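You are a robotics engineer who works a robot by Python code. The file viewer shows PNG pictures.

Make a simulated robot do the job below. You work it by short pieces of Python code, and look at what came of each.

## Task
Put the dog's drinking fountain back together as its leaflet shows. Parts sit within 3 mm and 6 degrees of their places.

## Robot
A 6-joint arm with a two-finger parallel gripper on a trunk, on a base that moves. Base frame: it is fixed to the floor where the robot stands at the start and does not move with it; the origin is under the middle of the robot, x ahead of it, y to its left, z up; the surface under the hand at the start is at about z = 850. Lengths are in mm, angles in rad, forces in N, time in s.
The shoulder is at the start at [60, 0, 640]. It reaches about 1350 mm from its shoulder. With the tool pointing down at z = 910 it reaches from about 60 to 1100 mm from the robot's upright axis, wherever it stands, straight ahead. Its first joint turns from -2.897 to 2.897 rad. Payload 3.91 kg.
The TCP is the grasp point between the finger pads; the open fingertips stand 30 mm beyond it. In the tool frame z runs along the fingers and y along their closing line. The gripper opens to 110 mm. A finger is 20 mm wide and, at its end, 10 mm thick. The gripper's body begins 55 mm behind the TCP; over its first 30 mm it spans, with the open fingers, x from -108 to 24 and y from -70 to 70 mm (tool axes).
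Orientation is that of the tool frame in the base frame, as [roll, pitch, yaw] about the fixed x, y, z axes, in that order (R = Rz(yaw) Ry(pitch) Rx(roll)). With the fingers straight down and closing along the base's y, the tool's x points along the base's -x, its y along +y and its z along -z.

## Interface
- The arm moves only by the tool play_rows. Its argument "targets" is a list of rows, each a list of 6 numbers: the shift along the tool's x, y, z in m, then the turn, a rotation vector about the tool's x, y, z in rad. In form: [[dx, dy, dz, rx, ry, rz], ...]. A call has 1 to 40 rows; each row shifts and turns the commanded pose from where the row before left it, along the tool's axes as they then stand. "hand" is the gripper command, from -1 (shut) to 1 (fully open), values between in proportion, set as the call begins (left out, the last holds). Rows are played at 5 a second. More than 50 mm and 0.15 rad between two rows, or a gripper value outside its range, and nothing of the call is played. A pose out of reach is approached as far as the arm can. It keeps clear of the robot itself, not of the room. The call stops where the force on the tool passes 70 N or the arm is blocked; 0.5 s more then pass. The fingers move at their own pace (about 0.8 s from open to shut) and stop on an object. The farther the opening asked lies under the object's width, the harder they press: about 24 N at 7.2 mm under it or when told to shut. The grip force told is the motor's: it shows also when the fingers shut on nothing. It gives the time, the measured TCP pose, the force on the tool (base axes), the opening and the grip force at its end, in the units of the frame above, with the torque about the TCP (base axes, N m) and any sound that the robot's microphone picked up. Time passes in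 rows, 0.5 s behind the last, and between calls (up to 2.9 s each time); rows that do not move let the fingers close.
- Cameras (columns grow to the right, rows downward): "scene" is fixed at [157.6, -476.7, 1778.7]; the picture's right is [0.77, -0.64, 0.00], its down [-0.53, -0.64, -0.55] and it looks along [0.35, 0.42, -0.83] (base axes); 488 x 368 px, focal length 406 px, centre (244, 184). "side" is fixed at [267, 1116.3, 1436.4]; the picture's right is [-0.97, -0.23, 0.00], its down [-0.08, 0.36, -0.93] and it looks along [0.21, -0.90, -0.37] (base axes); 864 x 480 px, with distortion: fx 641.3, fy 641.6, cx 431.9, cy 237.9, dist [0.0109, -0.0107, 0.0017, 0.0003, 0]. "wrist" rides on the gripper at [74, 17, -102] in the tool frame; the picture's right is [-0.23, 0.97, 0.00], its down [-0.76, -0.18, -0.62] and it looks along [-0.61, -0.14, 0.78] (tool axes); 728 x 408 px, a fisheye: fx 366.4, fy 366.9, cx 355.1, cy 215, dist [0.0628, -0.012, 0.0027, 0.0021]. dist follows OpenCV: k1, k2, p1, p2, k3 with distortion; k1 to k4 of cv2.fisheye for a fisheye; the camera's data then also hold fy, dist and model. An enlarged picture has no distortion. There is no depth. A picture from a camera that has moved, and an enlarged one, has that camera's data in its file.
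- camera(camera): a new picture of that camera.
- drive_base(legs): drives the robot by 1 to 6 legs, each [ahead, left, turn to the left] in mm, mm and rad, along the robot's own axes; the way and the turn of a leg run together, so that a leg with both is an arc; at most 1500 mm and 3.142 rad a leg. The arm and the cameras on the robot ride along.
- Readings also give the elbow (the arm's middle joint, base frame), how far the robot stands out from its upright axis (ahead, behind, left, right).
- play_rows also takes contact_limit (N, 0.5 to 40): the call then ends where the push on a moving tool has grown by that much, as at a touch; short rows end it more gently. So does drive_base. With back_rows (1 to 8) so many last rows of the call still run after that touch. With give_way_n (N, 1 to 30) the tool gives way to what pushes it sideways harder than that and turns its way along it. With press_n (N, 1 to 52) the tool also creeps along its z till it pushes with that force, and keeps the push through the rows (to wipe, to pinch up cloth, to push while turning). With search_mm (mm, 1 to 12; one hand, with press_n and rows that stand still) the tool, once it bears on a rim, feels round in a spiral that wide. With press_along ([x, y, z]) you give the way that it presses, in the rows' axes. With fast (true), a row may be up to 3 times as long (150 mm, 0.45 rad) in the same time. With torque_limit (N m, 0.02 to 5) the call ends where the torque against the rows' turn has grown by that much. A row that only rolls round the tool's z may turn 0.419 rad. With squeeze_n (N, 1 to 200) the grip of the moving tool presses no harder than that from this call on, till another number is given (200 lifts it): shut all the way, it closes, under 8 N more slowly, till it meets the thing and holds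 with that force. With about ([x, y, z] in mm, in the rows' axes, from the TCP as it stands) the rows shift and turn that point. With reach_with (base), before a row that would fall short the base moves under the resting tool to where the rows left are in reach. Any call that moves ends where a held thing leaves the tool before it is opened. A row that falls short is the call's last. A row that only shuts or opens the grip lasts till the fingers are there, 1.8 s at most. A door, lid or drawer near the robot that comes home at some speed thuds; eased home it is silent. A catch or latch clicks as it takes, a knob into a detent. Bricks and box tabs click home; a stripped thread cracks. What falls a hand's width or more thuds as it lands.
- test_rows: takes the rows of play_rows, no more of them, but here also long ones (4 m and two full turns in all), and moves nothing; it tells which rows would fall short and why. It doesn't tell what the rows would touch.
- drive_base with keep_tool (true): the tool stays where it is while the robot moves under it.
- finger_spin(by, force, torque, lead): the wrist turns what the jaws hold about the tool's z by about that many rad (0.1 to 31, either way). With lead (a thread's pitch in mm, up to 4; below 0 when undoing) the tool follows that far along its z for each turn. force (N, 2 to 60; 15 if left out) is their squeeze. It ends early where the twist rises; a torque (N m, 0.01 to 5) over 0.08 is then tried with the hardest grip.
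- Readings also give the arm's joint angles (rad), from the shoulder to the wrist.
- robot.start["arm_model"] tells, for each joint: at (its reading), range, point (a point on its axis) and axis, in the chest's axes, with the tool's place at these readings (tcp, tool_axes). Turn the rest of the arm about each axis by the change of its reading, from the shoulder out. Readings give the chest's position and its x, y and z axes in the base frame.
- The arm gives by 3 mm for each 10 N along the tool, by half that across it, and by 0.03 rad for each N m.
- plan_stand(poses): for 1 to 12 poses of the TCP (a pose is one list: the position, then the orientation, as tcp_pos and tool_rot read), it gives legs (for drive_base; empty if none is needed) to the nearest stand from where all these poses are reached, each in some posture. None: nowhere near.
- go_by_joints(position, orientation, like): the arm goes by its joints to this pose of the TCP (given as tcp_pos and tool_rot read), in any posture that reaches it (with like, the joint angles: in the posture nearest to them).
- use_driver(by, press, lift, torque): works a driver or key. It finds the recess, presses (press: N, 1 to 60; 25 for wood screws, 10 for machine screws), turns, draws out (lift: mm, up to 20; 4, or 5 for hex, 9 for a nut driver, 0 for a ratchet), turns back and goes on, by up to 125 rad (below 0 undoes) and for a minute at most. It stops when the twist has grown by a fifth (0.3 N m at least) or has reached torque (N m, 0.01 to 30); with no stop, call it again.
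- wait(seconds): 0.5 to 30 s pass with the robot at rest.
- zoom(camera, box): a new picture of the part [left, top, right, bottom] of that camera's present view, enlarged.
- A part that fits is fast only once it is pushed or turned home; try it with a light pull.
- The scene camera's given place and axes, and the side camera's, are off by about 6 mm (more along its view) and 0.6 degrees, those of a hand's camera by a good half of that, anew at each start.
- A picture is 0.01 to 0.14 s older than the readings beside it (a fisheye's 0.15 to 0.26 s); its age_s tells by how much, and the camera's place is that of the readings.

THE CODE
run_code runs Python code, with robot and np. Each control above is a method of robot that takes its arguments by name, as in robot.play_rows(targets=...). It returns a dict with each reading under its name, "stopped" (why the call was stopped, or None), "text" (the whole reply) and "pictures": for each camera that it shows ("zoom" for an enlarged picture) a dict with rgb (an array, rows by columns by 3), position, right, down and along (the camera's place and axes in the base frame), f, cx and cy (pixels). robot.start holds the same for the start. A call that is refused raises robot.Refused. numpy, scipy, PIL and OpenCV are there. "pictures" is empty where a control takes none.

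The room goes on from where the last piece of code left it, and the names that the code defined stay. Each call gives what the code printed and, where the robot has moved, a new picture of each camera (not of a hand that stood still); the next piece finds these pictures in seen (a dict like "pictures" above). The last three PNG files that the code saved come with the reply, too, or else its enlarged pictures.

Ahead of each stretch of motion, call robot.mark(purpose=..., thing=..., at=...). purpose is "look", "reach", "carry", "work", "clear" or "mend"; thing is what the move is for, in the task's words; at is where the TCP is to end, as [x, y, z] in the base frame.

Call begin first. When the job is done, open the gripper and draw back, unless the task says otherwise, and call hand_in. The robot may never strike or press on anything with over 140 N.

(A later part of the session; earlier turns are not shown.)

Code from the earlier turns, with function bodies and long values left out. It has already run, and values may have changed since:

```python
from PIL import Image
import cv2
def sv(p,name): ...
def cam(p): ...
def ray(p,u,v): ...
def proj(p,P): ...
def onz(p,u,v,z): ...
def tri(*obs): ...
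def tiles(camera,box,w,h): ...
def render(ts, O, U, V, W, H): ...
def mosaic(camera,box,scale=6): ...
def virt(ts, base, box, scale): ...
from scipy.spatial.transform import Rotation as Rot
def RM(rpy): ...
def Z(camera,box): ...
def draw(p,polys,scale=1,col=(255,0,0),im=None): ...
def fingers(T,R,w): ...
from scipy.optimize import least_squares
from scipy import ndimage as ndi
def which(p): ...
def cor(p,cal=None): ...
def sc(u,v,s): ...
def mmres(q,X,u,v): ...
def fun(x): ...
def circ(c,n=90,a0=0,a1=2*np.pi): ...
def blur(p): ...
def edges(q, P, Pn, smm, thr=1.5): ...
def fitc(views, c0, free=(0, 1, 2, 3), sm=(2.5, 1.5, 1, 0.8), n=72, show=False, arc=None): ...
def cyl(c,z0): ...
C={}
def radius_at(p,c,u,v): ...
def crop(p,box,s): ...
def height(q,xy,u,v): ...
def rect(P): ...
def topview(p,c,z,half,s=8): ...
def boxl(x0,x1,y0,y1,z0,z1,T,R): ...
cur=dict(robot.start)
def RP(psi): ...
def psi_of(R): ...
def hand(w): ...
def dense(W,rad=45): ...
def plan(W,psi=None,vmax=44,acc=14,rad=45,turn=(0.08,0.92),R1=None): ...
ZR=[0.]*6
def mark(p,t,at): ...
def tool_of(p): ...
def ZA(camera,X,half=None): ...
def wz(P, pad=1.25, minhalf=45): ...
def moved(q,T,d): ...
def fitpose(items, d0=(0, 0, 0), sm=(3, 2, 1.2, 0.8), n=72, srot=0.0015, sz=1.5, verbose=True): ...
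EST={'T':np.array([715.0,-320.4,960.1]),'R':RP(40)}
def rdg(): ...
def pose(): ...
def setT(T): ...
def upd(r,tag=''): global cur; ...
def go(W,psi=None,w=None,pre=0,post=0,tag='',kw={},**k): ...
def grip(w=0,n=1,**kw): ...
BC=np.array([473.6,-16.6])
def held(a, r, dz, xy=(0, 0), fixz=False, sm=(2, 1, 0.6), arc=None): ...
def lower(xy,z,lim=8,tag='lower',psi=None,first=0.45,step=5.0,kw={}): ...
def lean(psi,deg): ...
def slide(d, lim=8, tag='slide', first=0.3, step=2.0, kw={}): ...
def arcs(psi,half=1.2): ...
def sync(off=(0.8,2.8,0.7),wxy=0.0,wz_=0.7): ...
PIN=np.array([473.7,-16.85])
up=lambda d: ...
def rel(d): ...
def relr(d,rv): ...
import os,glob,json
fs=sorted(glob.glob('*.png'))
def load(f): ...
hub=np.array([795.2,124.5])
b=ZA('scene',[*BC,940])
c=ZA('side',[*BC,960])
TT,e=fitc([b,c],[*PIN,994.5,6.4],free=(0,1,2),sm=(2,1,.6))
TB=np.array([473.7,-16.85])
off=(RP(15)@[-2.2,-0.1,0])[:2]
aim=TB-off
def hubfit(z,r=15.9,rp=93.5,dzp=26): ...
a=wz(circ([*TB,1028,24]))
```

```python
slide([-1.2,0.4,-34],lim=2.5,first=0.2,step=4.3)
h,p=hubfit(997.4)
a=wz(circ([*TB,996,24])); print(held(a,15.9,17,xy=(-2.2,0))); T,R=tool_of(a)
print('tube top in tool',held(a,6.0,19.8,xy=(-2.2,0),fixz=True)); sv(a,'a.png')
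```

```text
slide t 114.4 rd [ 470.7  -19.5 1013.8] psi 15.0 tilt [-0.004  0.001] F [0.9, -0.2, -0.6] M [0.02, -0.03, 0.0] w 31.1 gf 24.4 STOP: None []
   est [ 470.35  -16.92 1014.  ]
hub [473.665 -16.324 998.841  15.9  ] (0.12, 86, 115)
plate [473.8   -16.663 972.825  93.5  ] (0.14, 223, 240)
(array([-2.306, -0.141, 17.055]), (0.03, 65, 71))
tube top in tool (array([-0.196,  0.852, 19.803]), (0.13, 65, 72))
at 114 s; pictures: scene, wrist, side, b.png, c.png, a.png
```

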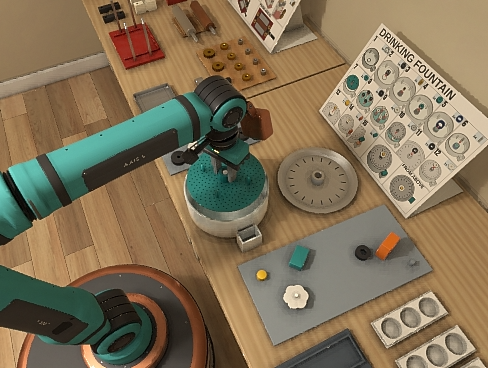

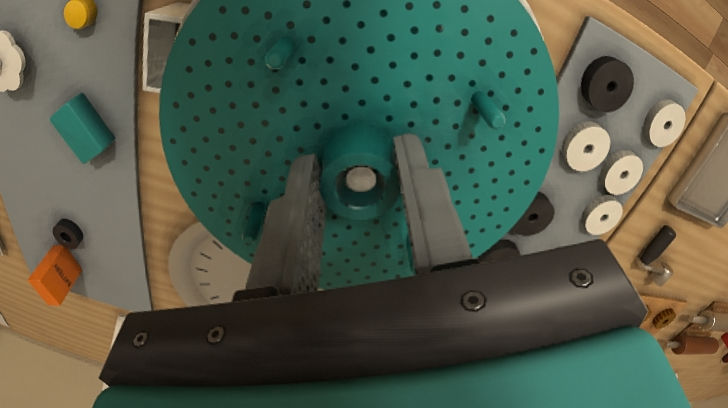

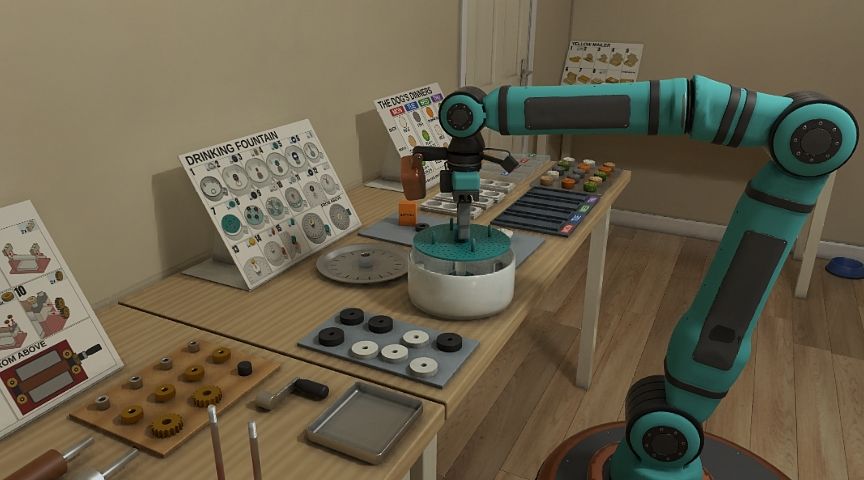

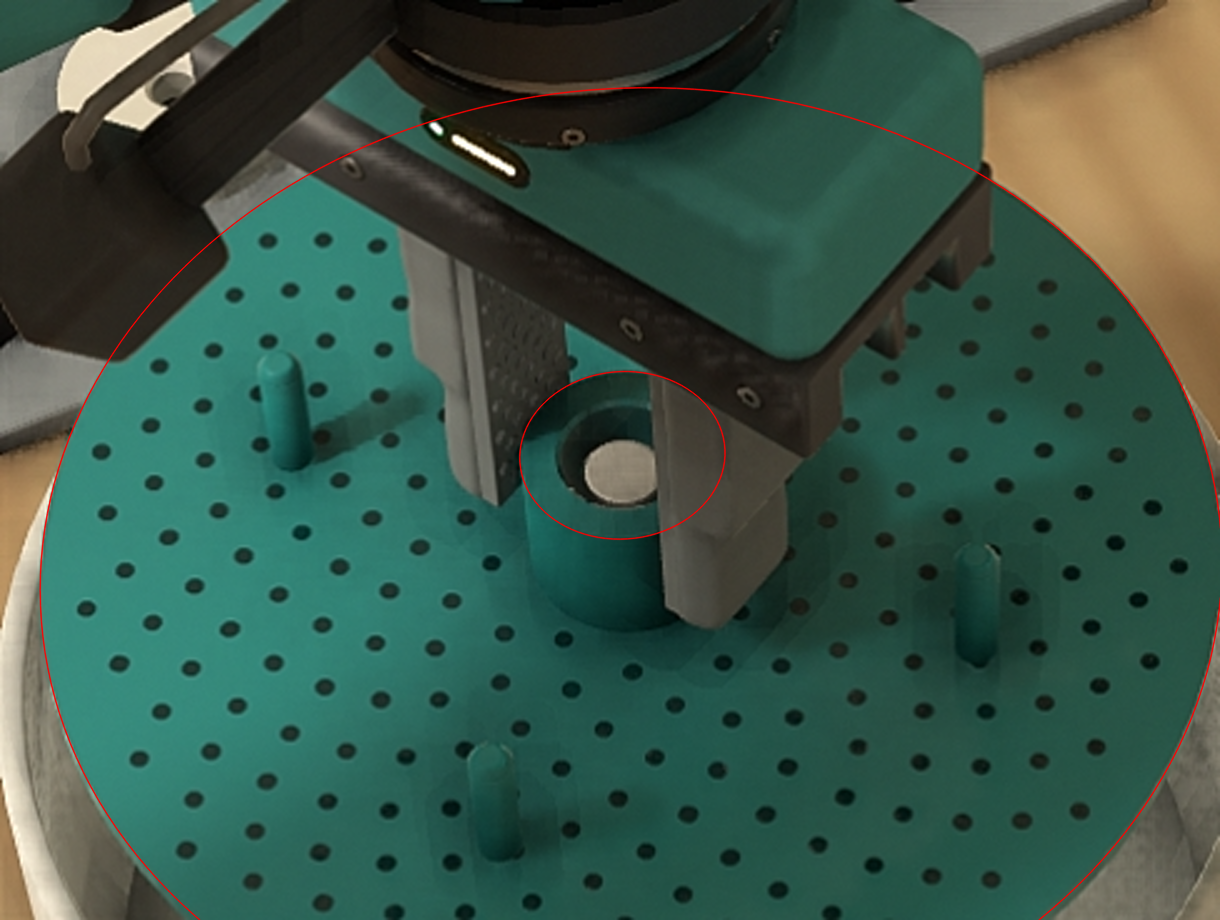

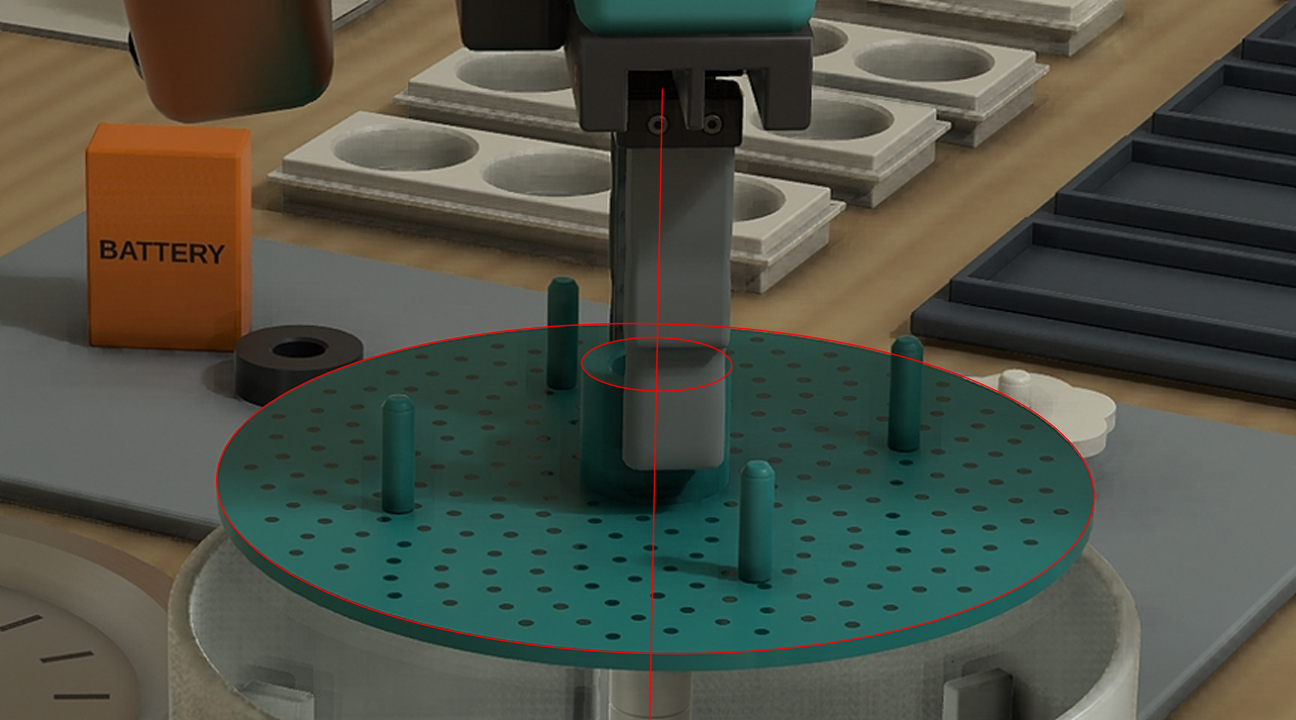

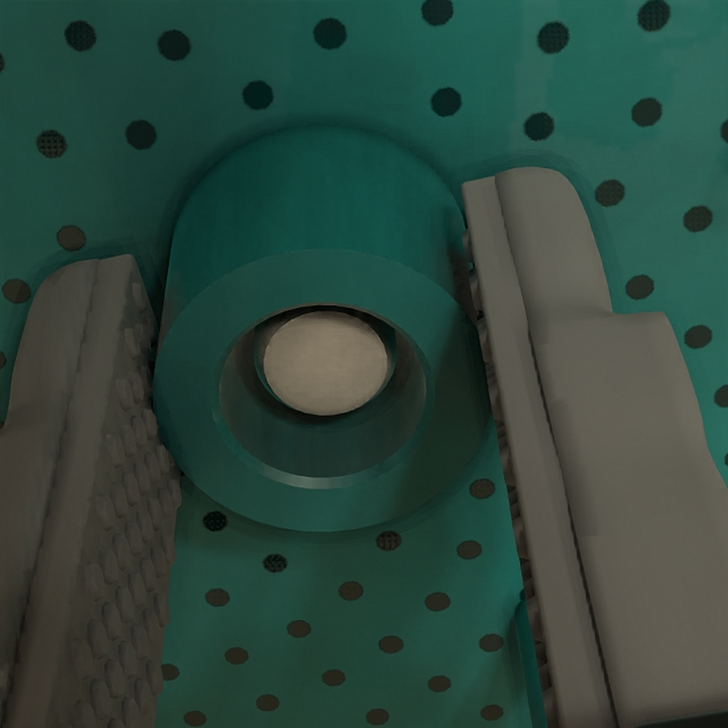

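```python
def seat(gap,extra=4.5,ease=None,tag='seat',lat=(0,0)):
    # plain steady stroke: gap mm to the seat, then extra mm of give (about 2.6 N per mm)
    tot=gap+extra; n=max(2,int(np.ceil(tot/2.0)))
    rows=[rel([lat[0]/2*(i<2),lat[1]/2*(i<2),-tot/n]) for i in range(n)]+[ZR]*2
    r=upd(robot.play_rows(targets=rows),tag); EST['T']=EST['T']+[lat[0],lat[1],-tot]; return r
def ease(to=1.5):
    f=cur.get('mean force',cur['ft_force'])[2]; d=(f-to)*0.38
    if d>0.6:
        n=2 if d<5 else 3
        upd(robot.play_rows(targets=[rel([0,0,d/n])]*n),'ease'); EST['T']=EST['T']+[0,0,d]
setT([471.5,-17.1,1015.3])
r=slide([0,-0.15,-62],lim=3,first=0.1,step=4.8)
if r['stopped'] is None:
    h,p=hubfit(936.8)
    seat(p[2]-907.0,4.0)
    h,p=hubfit(933)
```

```text
slide t 117.7 rd [471.7 -19.4 950.2] psi 15.0 tilt [-0.003  0.001] F [0.1, -0.4, -0.9] M [-0.02, 0.0, 0.0] w 31.1 gf 24.2 STOP: None []
   est [471.5  -17.25 953.3 ]
hub [473.285 -17.588 937.168  15.9  ] (0.18, 65, 102)
plate [472.904 -17.725 912.006  93.5  ] (0.4, 72, 144)
seat t 119.2 rd [469.9 -18.7 948.8] psi 14.9 tilt [ 0.002 -0.   ] F [-0.4, 2.1, 17.3] M [0.08, -0.04, -0.08] w 31.1 gf 24.3 STOP: None ['mean force: [-0.75, 2.31, 17.29]']
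hub [473.643 -16.205 933.679  15.9  ] (0.15, 64, 102)
plate [473.98  -16.027 907.627  93.5  ] (0.1, 128, 161)
at 119 s; pictures: scene, wrist, side, b.png, c.png
```

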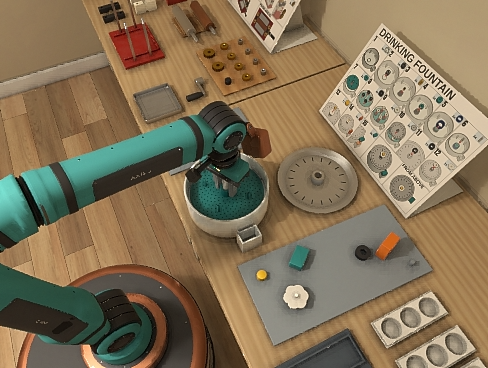

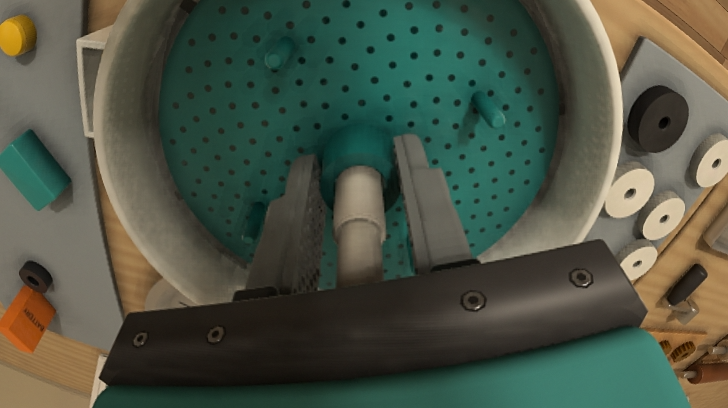

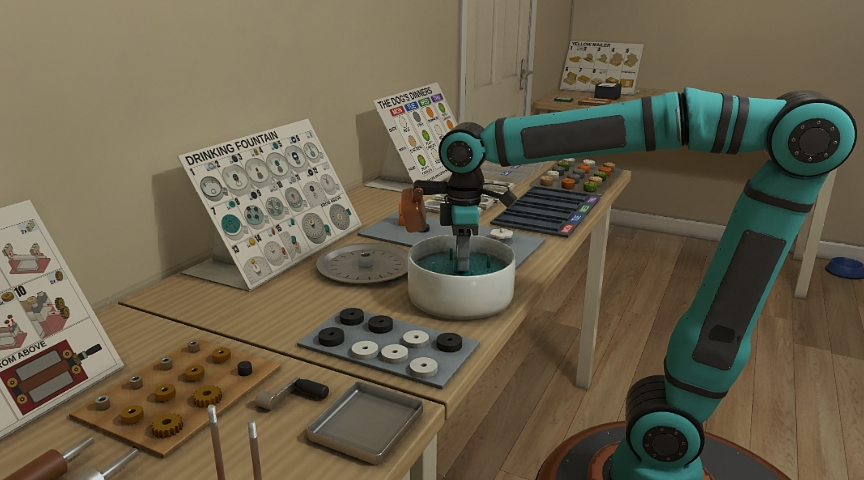

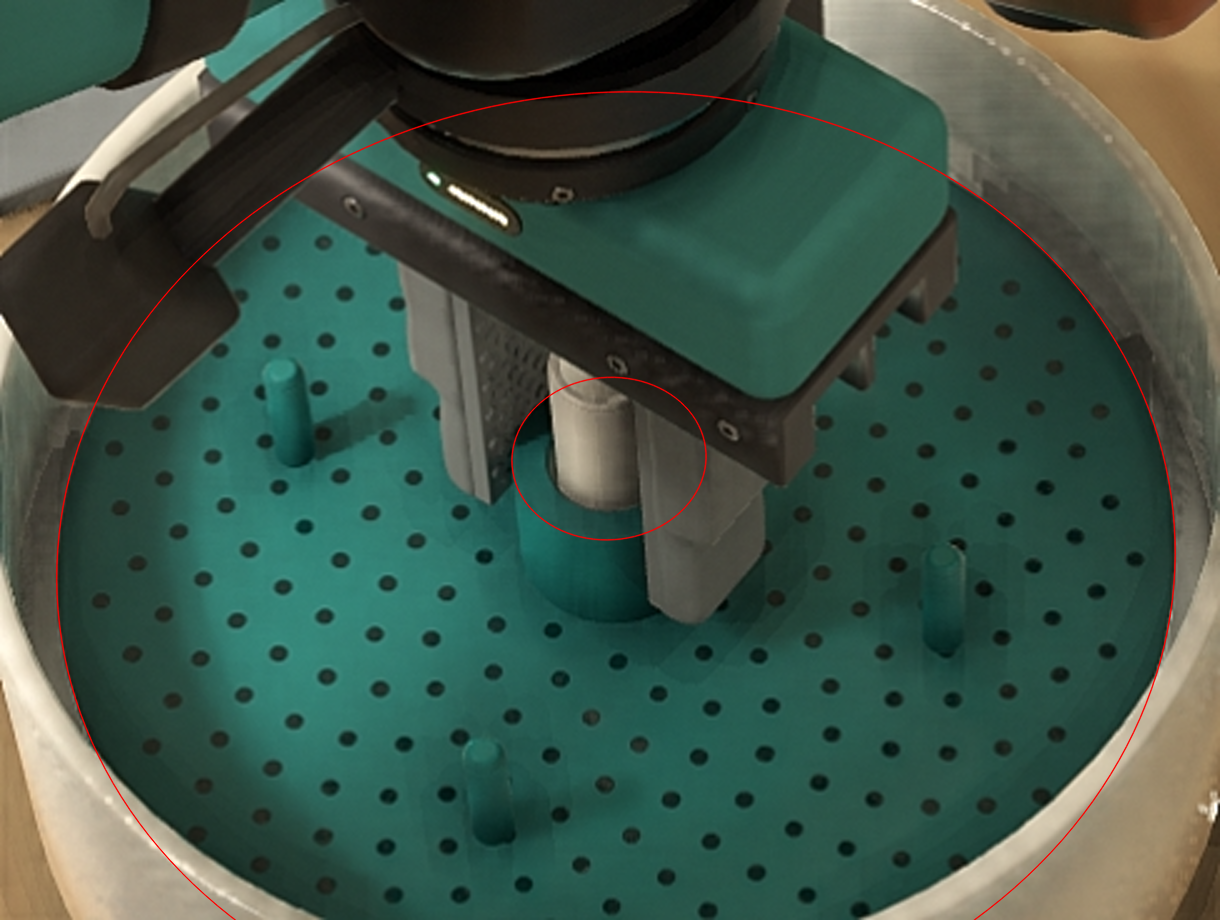

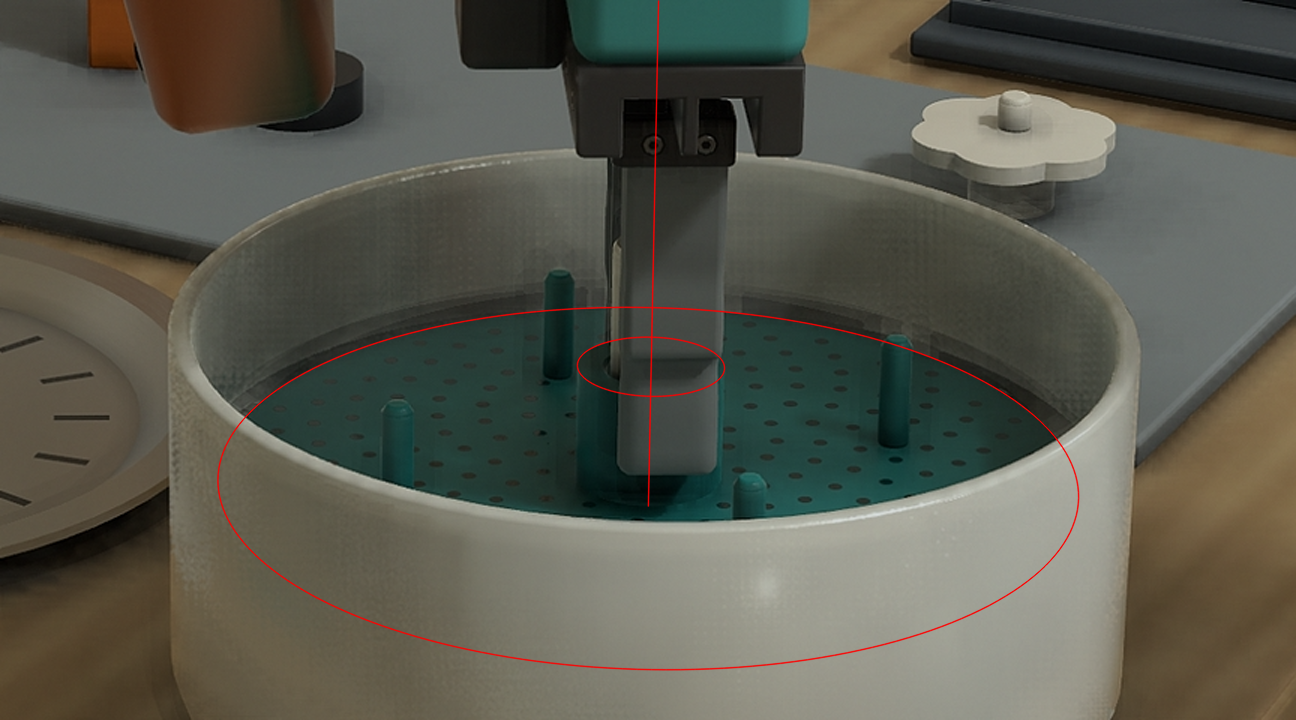

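```python
ease()
EST['T'][2]=950.0
mark('clear','strainer (step 7)',[471.5,-10,1040])
go([[471.5,-17.2,1020],[472,-8,1042]],w=47,pre=2); sync()
def pickdisc(k,psi,name,zt,via,w=58):
    c=C[k]; mark('reach',name,[*c[:2],zt])
    go(via+[[*c[:2],985],[*c[:2],zt]],psi=psi,w=w,rad=65)
    grip(0)
    T,R=pose(); a=wz(circ([*(rdg()[0][:2]),c[2],26]))
    hd,e=held(a,21.85,zt-c[2]+.5,sm=(3,1.5,.6)); h2=held(a,4.1,hd[2]+1.1,xy=hd[:2],sm=(.8,.5)); print('held',hd,e,h2)
    return hd,a
hd,a=pickdisc('K4',-10,'black disc (step 8)',892.5,[[470,30,1048]])
b=ZA('scene',[*BC,925]); c=ZA('side',[*BC,935])
hb,e=fitc([b,c],[473.7,-16.4,933.6,15.9],free=(0,1,2),sm=(1.5,1,.6)); print('hub',hb,e)
pl,e=fitc([b,c],[473.7,-16.4,907.6,93.5],free=(0,1,2),sm=(1.5,1,.6),n=160); print('plate',pl,e)
def sil(q,xy,r,z0,z1,n=14):
    v=np.array(xy)-q['position'][:2]; t=np.array([-v[1],v[0]])/np.linalg.norm(v); z=np.linspace(z0,z1,n)
    return np.concatenate([np.c_[np.tile(np.array(xy)+s*r*t,(n,1)),z] for s in(1,-1)])
def fitcyl(views,xy,r,z0,z1,sm=(1.5,1,.6),freer=True):
    x=np.r_[xy,r]; Q=[cor(v) for v in views]
    for s_ in sm:
        E=[edges(q,sil(q,x[:2],x[2],z0,z1),sil(q,x[:2],x[2],z0+.2,z1+.2),s_) for q in Q]
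        f=lambda y:np.concatenate([(((proj(q,sil(q,y[:2],y[2],z0,z1))-e)*nn).sum(1)/ppm)[ok] for q,(e,nn,ok,ppm) in zip(Q,E)]+[(y[:2]-xy)*.02,[(y[2]-r)*(.05 if freer else 50)]])
        s=least_squares(f,x,loss='cauchy',f_scale=.2); x=s.x
    return x,(round(float(np.median(np.abs(s.fun))),2),len(s.fun))
PINS={}
for i,al in enumerate((31.5,121.5,211.5,301.5)):
    xy=hb[:2]+57.3*np.array([np.cos(np.radians(al)),np.sin(np.radians(al))])
    x,e=fitcyl([b,c],xy,3.3,924,930); PINS[i+1]=x[:2]; d=x[:2]-hb[:2]; print(i+1,xy,x,e,np.hypot(*d),np.degrees(np.arctan2(d[1],d[0]))%90)
L=[circ([*PINS[i],z,3.3]) for i in PINS for z in(907.6,931.5)]+[circ(hb)]
Image.fromarray(draw(cor(b),L,3)).save('b.png'); Image.fromarray(draw(cor(c),L,2)).save('c.png'); sv(a,'a.png')
```

```text
ease t 120.2 rd [471.  -19.1 948.9] psi 15.0 tilt [-0.002 -0.002] F [-2.0, 0.5, 3.7] M [0.15, 0.02, 0.06] w 30.9 gf 23.5 STOP: None []
 t 122.9 rd [ 470.4  -10.5 1040.8] psi 15.0 tilt [-0.001 -0.003] F [0.7, 0.0, 0.2] M [0.02, -0.03, 0.01] w 47.3 gf 0.0 STOP: None []
   est [ 472.   -8. 1042.] est-rd [1.6 2.5 1.2]
   sync diff [-0.11 -0.36 -0.42]
 t 125.3 rd [455.2 180.2 891.7] psi -9.9 tilt [-0.001 -0.006] F [0.5, 0.3, -0.2] M [-0.02, 0.01, -0.02] w 58.1 gf 0.0 STOP: None []
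   est [456.28 180.57 892.5 ] est-rd [1.08 0.37 0.8 ]
grip t 126.4 rd [455.  179.8 891.5] psi -9.9 tilt [-0.003 -0.006] F [0.4, -0.3, -1.0] M [-0.03, 0.0, -0.04] w 42.7 gf 24.0 STOP: None ['mean force: [0.04, -0.36, -0.01]']
held [ 0.386 -0.107 22.28 ] (0.04, 65, 69) (array([ 3.096,  0.452, 19.09 ]), (0.01, 71, 71))
hub [474.528 -15.972 932.61   15.9  ] (0.15, 74, 104)
plate [474.425 -16.573 907.481  93.5  ] (0.1, 152, 194)
1 [523.384  13.968] [523.899  14.355   3.605] (0.03, 43) 57.94136980018439 31.560191501970234
2 [444.588  32.885] [444.215  33.049   3.688] (0.08, 52) 57.63503337487769 31.73098125807924
3 [425.671 -45.911] [424.85  -46.939   3.484] (0.06, 59) 58.539017344083135 31.937920061994618
4 [504.467 -64.828] [504.71  -65.041   3.396] (0.01, 31) 57.60873951653026 31.595517117418197
at 126 s; pictures: scene, wrist, side, b.png, c.png, a.png
```

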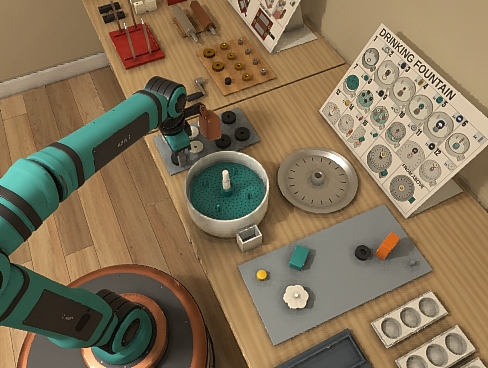

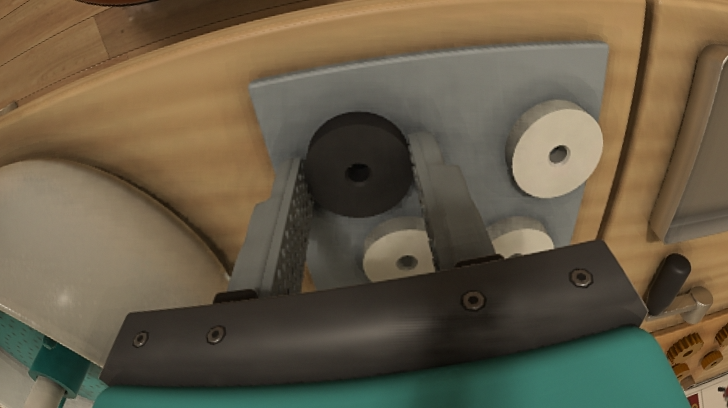

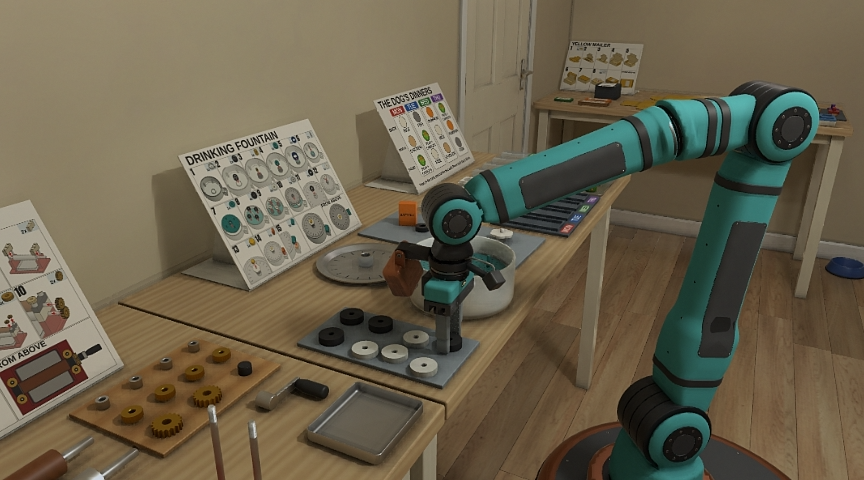

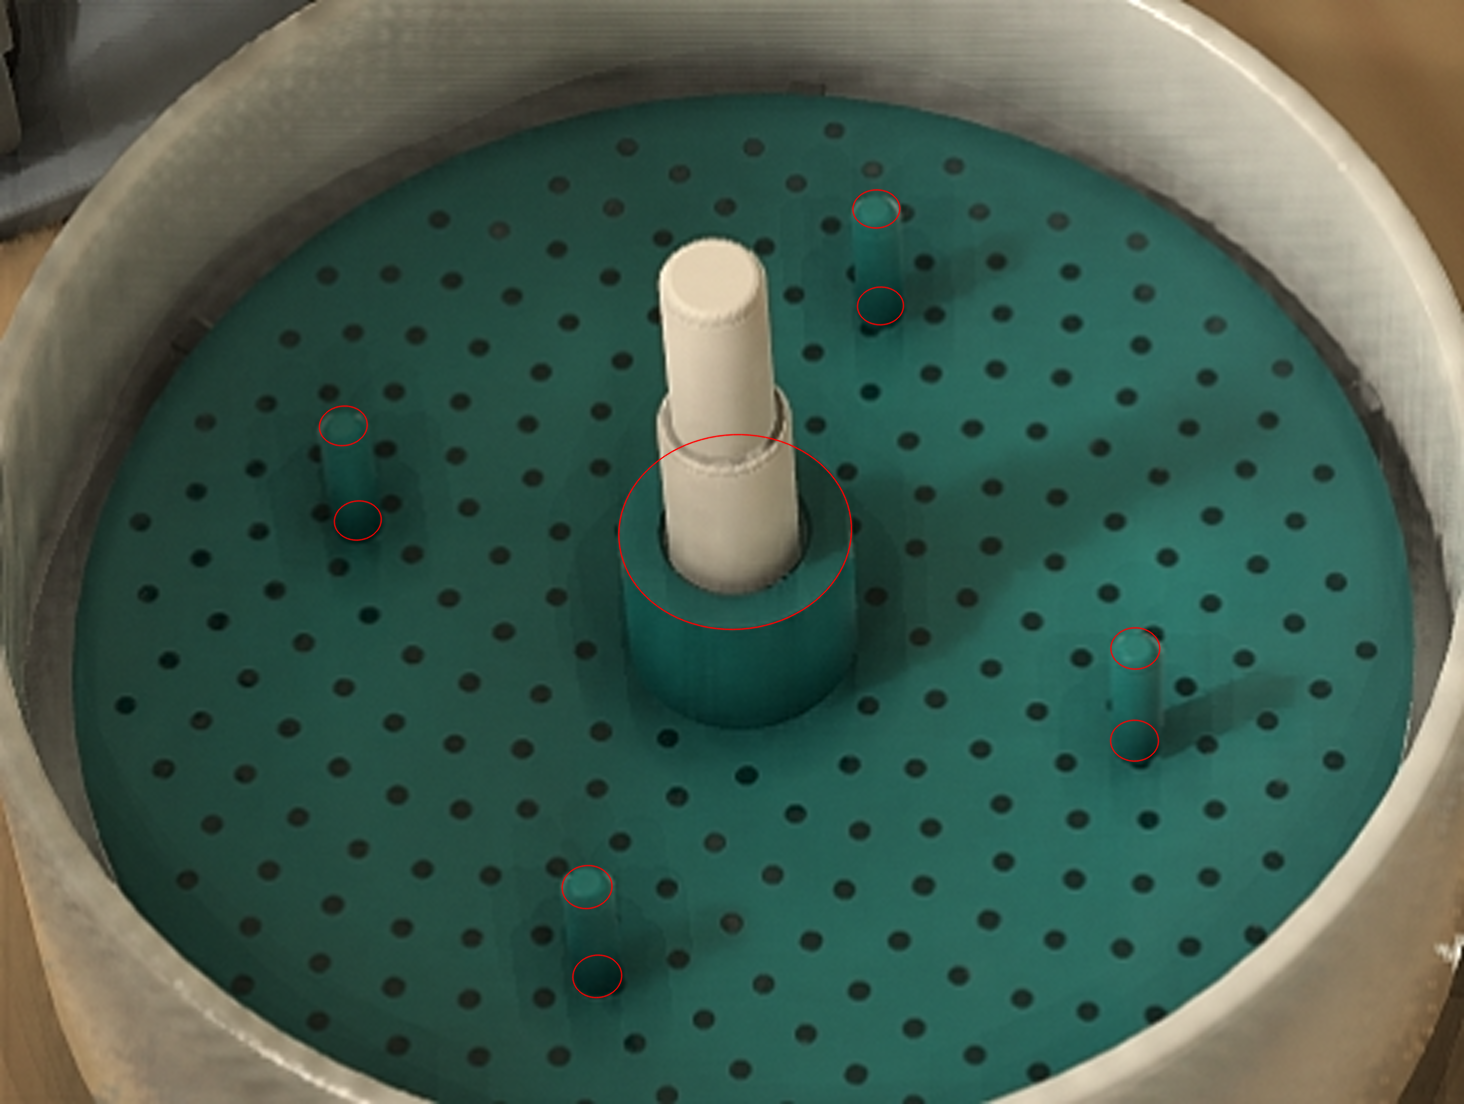

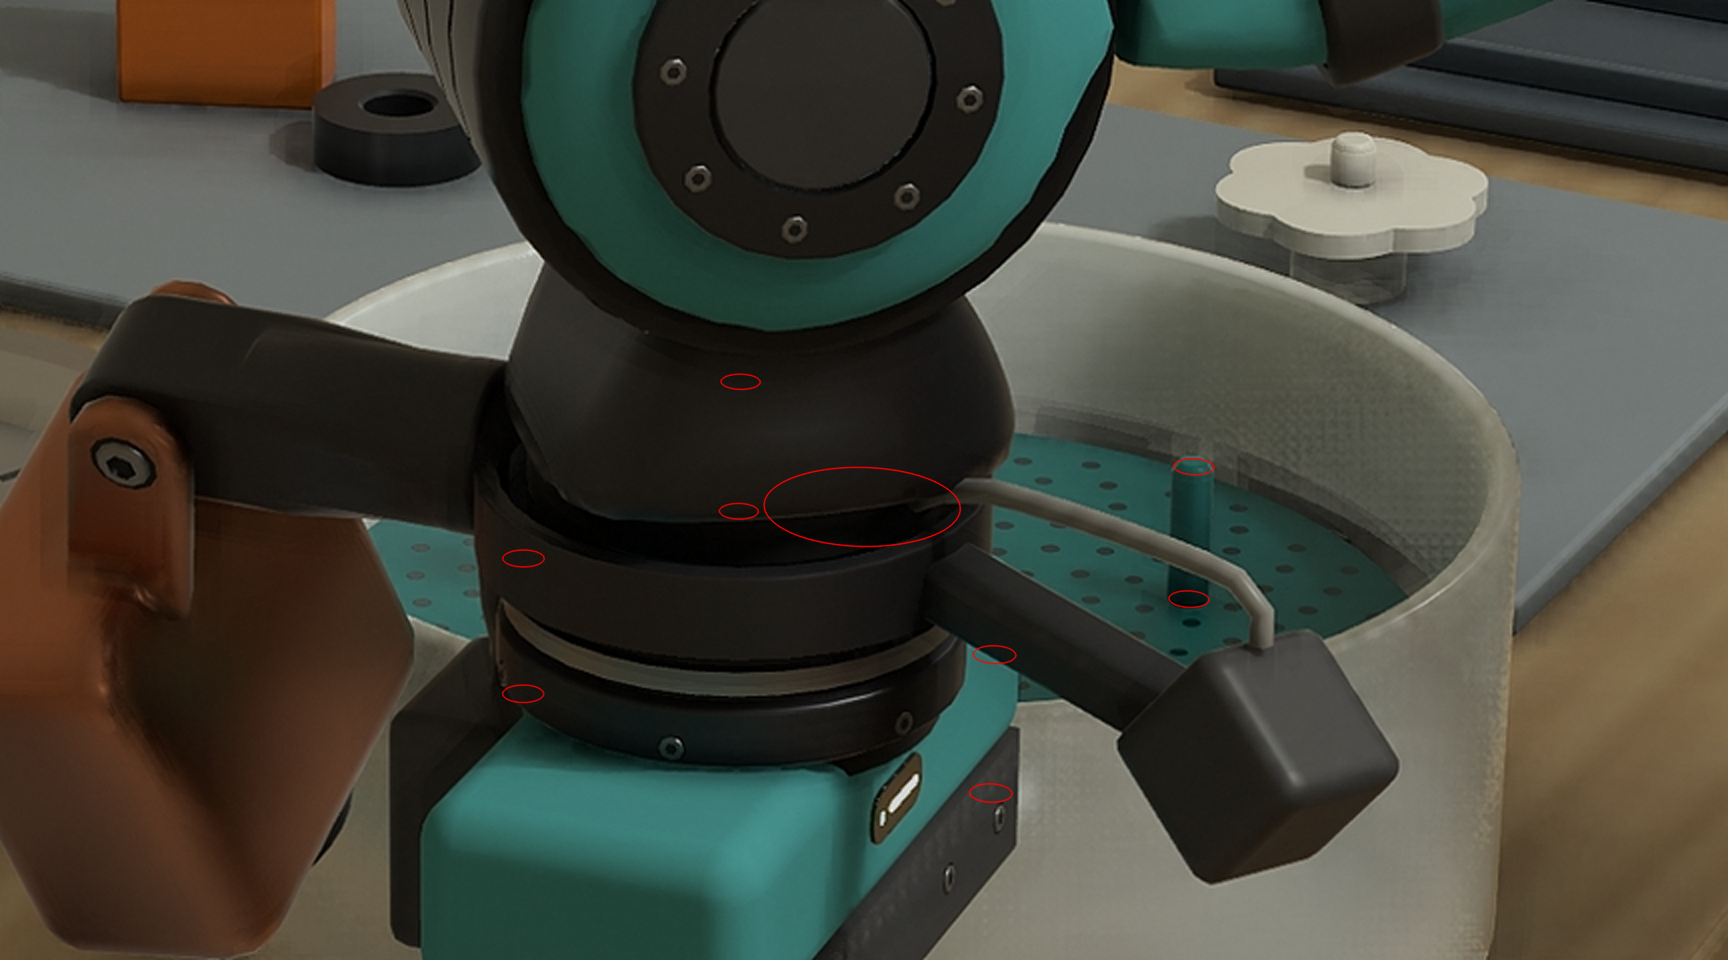

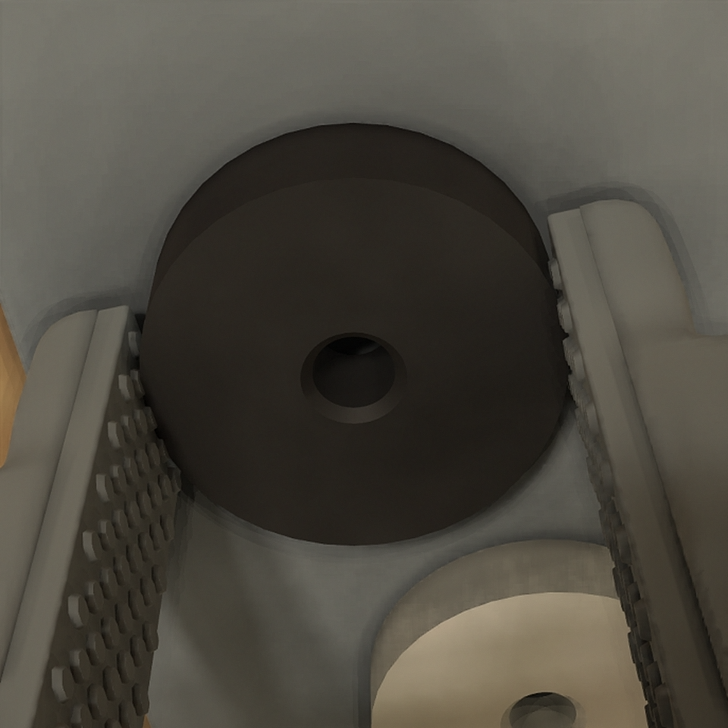

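```python
SC=np.array([474.35,-16.25]); 
PINS={i+1:SC+58*np.array([np.cos(np.radians(al)),np.sin(np.radians(al))]) for i,al in enumerate((31.7,121.7,211.7,301.7))}
def tubeclear(Q,psis):
    # least clearance between the tube and the hand with a disc, along a path
    pts=np.array([[*TB,z] for z in np.linspace(935,994.7,25)]); out=1e9
    boxes=[(-112,-68,-45,45,-150,-35),(-48,24,-62,62,-100,-55),(-11,11,-44,44,-55,30),(-22,22,-22,22,20,38)]
    for T,ps in zip(Q,psis):
        L=(pts-T)@RP(ps); 
        for x0,x1,y0,y1,z0,z1 in boxes:
            dxy=np.hypot(np.maximum(np.maximum(x0-L[:,0],L[:,0]-x1),0),np.maximum(np.maximum(y0-L[:,1],L[:,1]-y1),0))-8
            dz=np.maximum(np.maximum(z0-L[:,2],L[:,2]-z1),0)
            out=min(out,np.where(dz>0,np.hypot(np.maximum(dxy,0),dz),dxy).min())
    return round(float(out),1)
def carrydisc(pin,psi,name,hd,zseat,zc=1005,via=[]):
    T,R=pose(); aim=PINS[pin]-(RP(psi)@[hd[0],0,0])[:2]
    hov=938.6+DH['below']
    W=[[*T[:2],zc]]+via+[[*aim,zc],[*aim,hov]]
    rows,Q=plan(W,psi,rad=60); P=dense([T]+W,60)[::8]
    cl=tubeclear(P,np.linspace(psi_of(R),psi,len(P))); print('tube clearance',cl); assert cl>6
    mark('carry',name,[*aim,zseat+DH['below']])
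    go(W,psi=psi,rad=60,post=1)
    return lookdisc(pin,hd,938.6+DH['th'])
def lookdisc(pin,hd,ztop,save=True):
    p=PINS[pin]; b=ZA('scene',[*p,ztop]); c=ZA('side',[*p,ztop])
    a=wz(circ([*(p-[1,2.5]),ztop-8,34])); T,R=tool_of(a)
    hd2,e=held(a,21.85,hd[2],xy=hd[:2],sm=(1.5,.6)); print('held',hd2,e)
    # hand pose from the strainer's rim and hub
    full=robot.camera(camera='wrist')['pictures']['wrist']
    d1,e1=fitc([b,c],[*p,ztop,21.85],free=(0,1,2),sm=(2.5,1.5,1,.6)); print('disc top',d1,e1,'off',d1[:2]-p)
    d2,e2=fitc([b,c],[*d1[:2],d1[2]-DH['th'],21.85],free=(0,1),sm=(1.5,1,.6)); print('disc foot',d2,e2,'off',d2[:2]-p)
    L=[circ(d1),circ(d2),circ([*p,931.5,3.5]),circ([*p,907.6,3.5])]
    u,v=proj(cor(b),[*p,ztop-12])[0].astype(int); u2,v2=proj(cor(c),[*p,ztop-12])[0].astype(int)
    i1=draw(cor(crop(b,[u-90,v-90,u+90,v+90],3)),L); i2=draw(cor(crop(c,[u2-135,v2-135,u2+135,v2+135],2)),L)
    Image.fromarray(np.hstack([cv2.resize(a['rgb'].astype(np.uint8),(540,540)),i1,i2])).save('a.png')
    return d1,d2
DH={'below':36.0,'th':14.5}
d1,d2=carrydisc(2,-23.5,'black disc (step 8)',hd,907.6)
```

```text
tube clearance 19.6
 t 128.7 rd [442.8  30.4 973.4] psi -23.1 tilt [-0.004 -0.003] F [0.2, -0.5, -0.5] M [0.01, -0.04, -0.02] w 42.7 gf 23.6 STOP: None []
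   est [444.23  32.94 974.6 ] est-rd [1.43 2.54 1.2 ]
held [ 0.448 -0.12  22.142] (0.03, 68, 71)
disc top [445.379  32.704 952.63   21.85 ] (0.13, 71, 99) off [ 1.506 -0.393]
disc foot [445.969  33.706 938.13   21.85 ] (0.31, 38, 66) off [2.097 0.609]
at 129 s; pictures: scene, wrist, side, a.png
```

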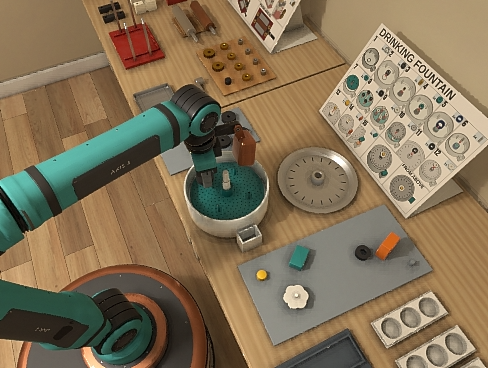

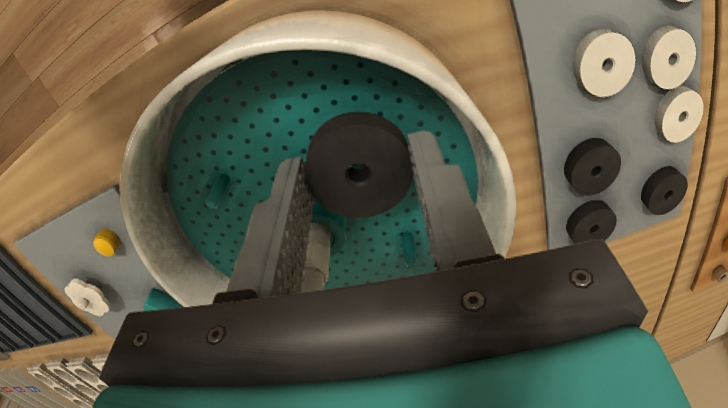

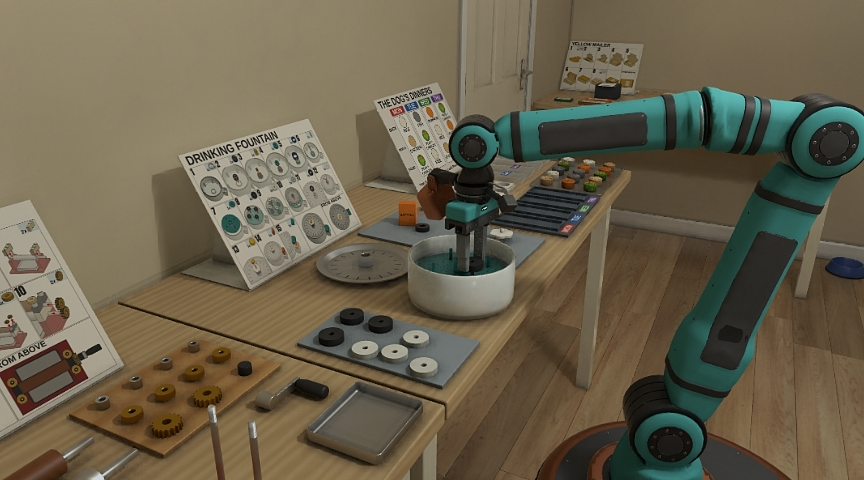

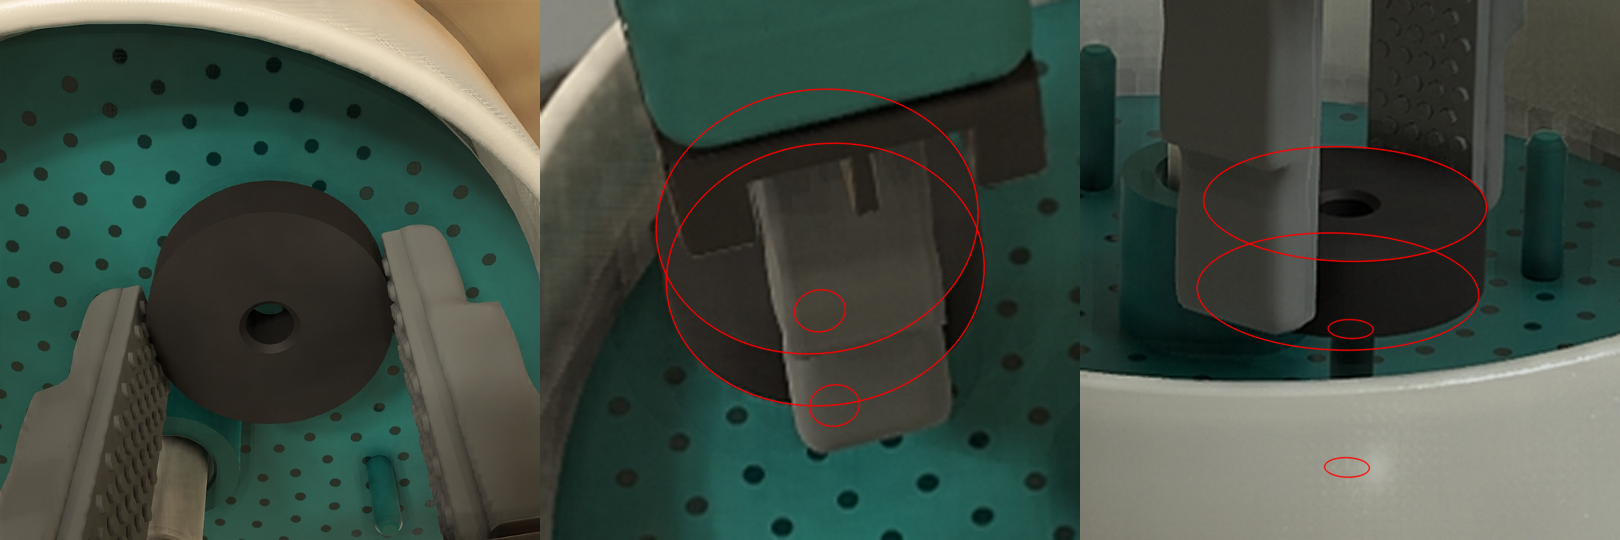

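```python
from scipy.spatial import cKDTree
ZP=907.5
def dots(q,s=6,half=96):
    O=np.array([SC[0]+half,SC[1]+half,ZP]); U=np.array([0,-1/s,0]); V=np.array([-1/s,0,0]); n=int(2*half*s)
    im=render([q],O,U,V,n,n).astype(np.float32)
    g=im[...,1]; bg=cv2.medianBlur(im.astype(np.uint8),41).astype(np.float32)
    teal=(bg[...,1]>1.35*bg[...,0])&(bg[...,1]>25)
    dif=np.linalg.norm(cv2.GaussianBlur(im,(0,0),1)-bg,axis=2)/(bg[...,1]+5)
    m=(dif>0.2)&teal
    lab,k=ndi.label(m); out=[]
    for i,sl in enumerate(ndi.find_objects(lab)):
        mm=lab[sl]==i+1; A=mm.sum()/s**2; h,w=mm.shape
        if 4.5<A<11 and 0.8<h/w<1.25 and mm.mean()>0.68:
            y,x=ndi.center_of_mass(mm); P=O+U*(x+sl[1].start)+V*(y+sl[0].start)
            if np.hypot(*(P[:2]-SC))<90: out.append(P)
    return np.array(out).reshape(-1,3)
DM=dots(cor(b)); print(len(DM))
def dotpose(d0=(0.8,2.8,0.5),verbose=True):
    obs=[]; T=None
    for box in([60,0,380,320],[330,0,650,320]):
        p=Z('wrist',box); T,R=tool_of(p); q=cor(p)
        D=dots(moved(q,T,np.r_[d0,0,0,0]))
        if len(D): obs.append((q,proj(moved(q,T,np.r_[d0,0,0,0]),D)))
    d=np.r_[d0,0,0,0.]; tree=cKDTree(DM[:,:2])
    def world(x):
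        o=[]
        for q,uv in obs:
            m=moved(q,T,x); r=np.outer((uv[:,0]-m['cx'])/m['f'],m['right'])+np.outer((uv[:,1]-m['cy'])/m['f'],m['down'])+m['along']
            o.append(m['position']+r*((ZP-m['position'][2])/r[:,2])[:,None])
        return np.concatenate(o)[:,:2]
    for thr in(4.5,2,1,.7):
        ds,ix=tree.query(world(d)); ok=ds<thr
        f=lambda x:np.r_[(world(x)[ok]-DM[ix[ok],:2]).ravel()/.25,x[3:5]/.002,x[5]/.006,(x[2]-d0[2])/1.5]
        d=least_squares(f,d,loss='soft_l1',x_scale=[1,1,1,.003,.003,.003]).x
    ds,ix=tree.query(world(d))
    if verbose: print('dots',ok.sum(),len(ok),'med',np.median(ds[ok]).round(2),'d',d[:3].round(2),(d[3:]*1000).round(1),'T',(T+d[:3]).round(2))
    return T+d[:3],Rot.from_rotvec(d[3:]).as_matrix()@R
Tt,Rt=dotpose(); X=Tt+Rt@[hd[0],hd[1],hd[2]+14.5]; print('foot',X,'off',X[:2]-PINS[2])
items=[(wz(circ(C[k])),C[k]) for k in('W4','W2','K2')]
Tt,Rt,d=fitpose(items,d0=(1.5,2.5,0.5)); X=Tt+Rt@[hd[0],hd[1],hd[2]+14.5]; print('foot',X,'off',X[:2]-PINS[2])
Image.fromarray(draw(cor(b),[circ([*p,1.6],12) for p in DM],2.5)).save('b.png')
```

```text
210
dots 117 138 med 0.06 d [2.33 2.63 2.41] [ 8.6 -0.4 -2. ] T [445.79  32.9  976.88]
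foot [445.337  33.118 940.097] off [1.464 0.021]
d [3.59 2.48 2.13] [ 0.7  0.  -0.6] true T [447.05  32.75 976.59] [(0.13, 56), (0.22, 44), (0.15, 58)]
foot [446.585  32.672 939.81 ] off [ 2.713 -0.425]
at 129 s; pictures: b.png
```

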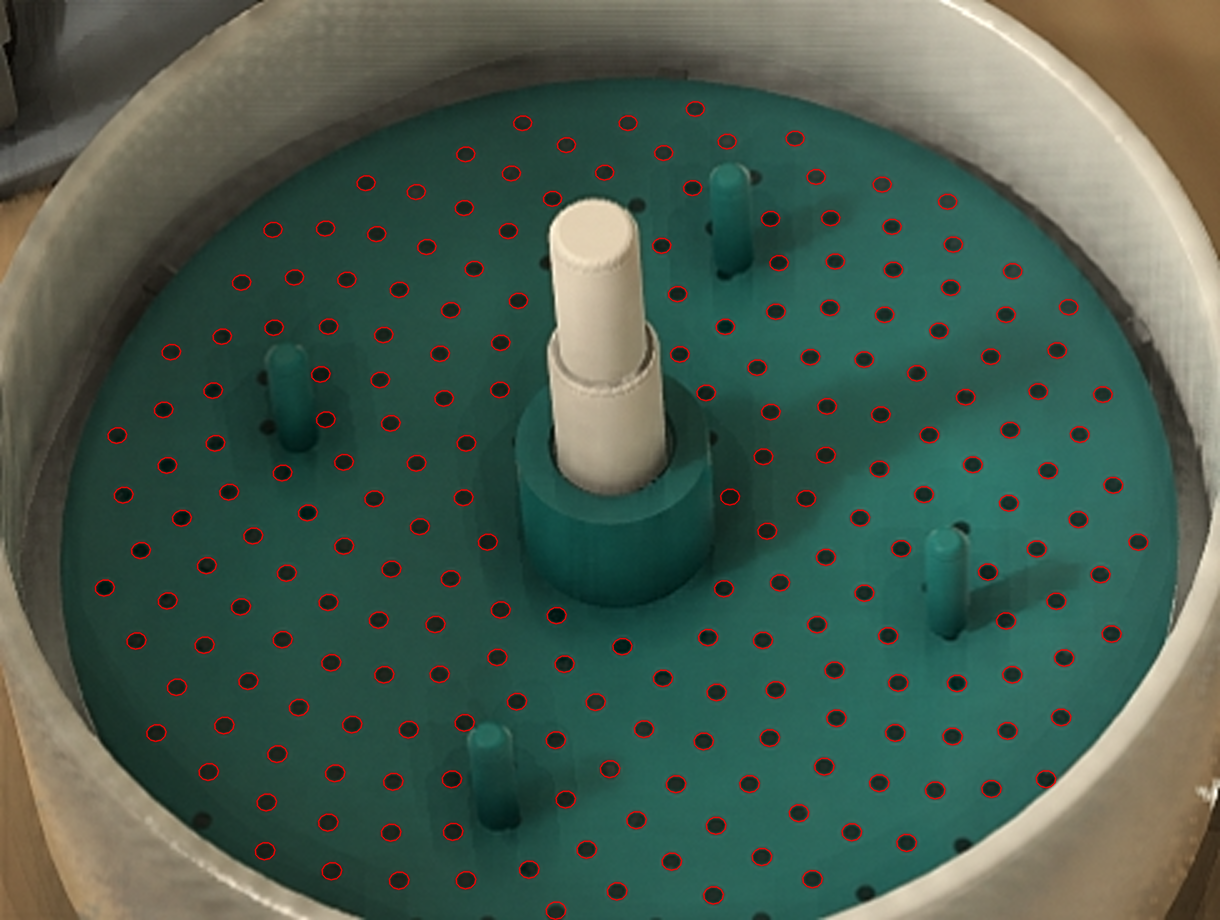

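```python
slide([-1.45,-0.4,-7],lim=2.5,first=0.45,step=1.8)
Tt,Rt=dotpose(d0=(2,2.6,1.5)); X=Tt+Rt@[hd[0],hd[1],hd[2]+14.5]; print('foot',X,'off',X[:2]-PINS[2])
d1,d2=lookdisc(2,hd,946)
```

```text
slide t 130.0 rd [442.1  29.  965. ] psi -23.1 tilt [-0.003 -0.002] F [-0.3, -0.6, 0.2] M [0.01, 0.05, 0.0] w 42.7 gf 24.4 STOP: None []
   est [442.78  32.54 967.6 ]
dots 97 122 med 0.06 d [2.29 0.73 1.48] [ 7.5 -0.9 -0.7] T [443.61  32.75 968.03]
foot [443.177  32.935 931.256] off [-0.696 -0.162]
held [ 0.412 -0.165 22.295] (0.03, 66, 71)
disc top [442.896  32.562 944.854  21.85 ] (0.11, 73, 97) off [-0.977 -0.535]
disc foot [443.509  33.427 930.354  21.85 ] (0.36, 43, 81) off [-0.364  0.33 ]
at 130 s; pictures: scene, wrist, side, a.png
```

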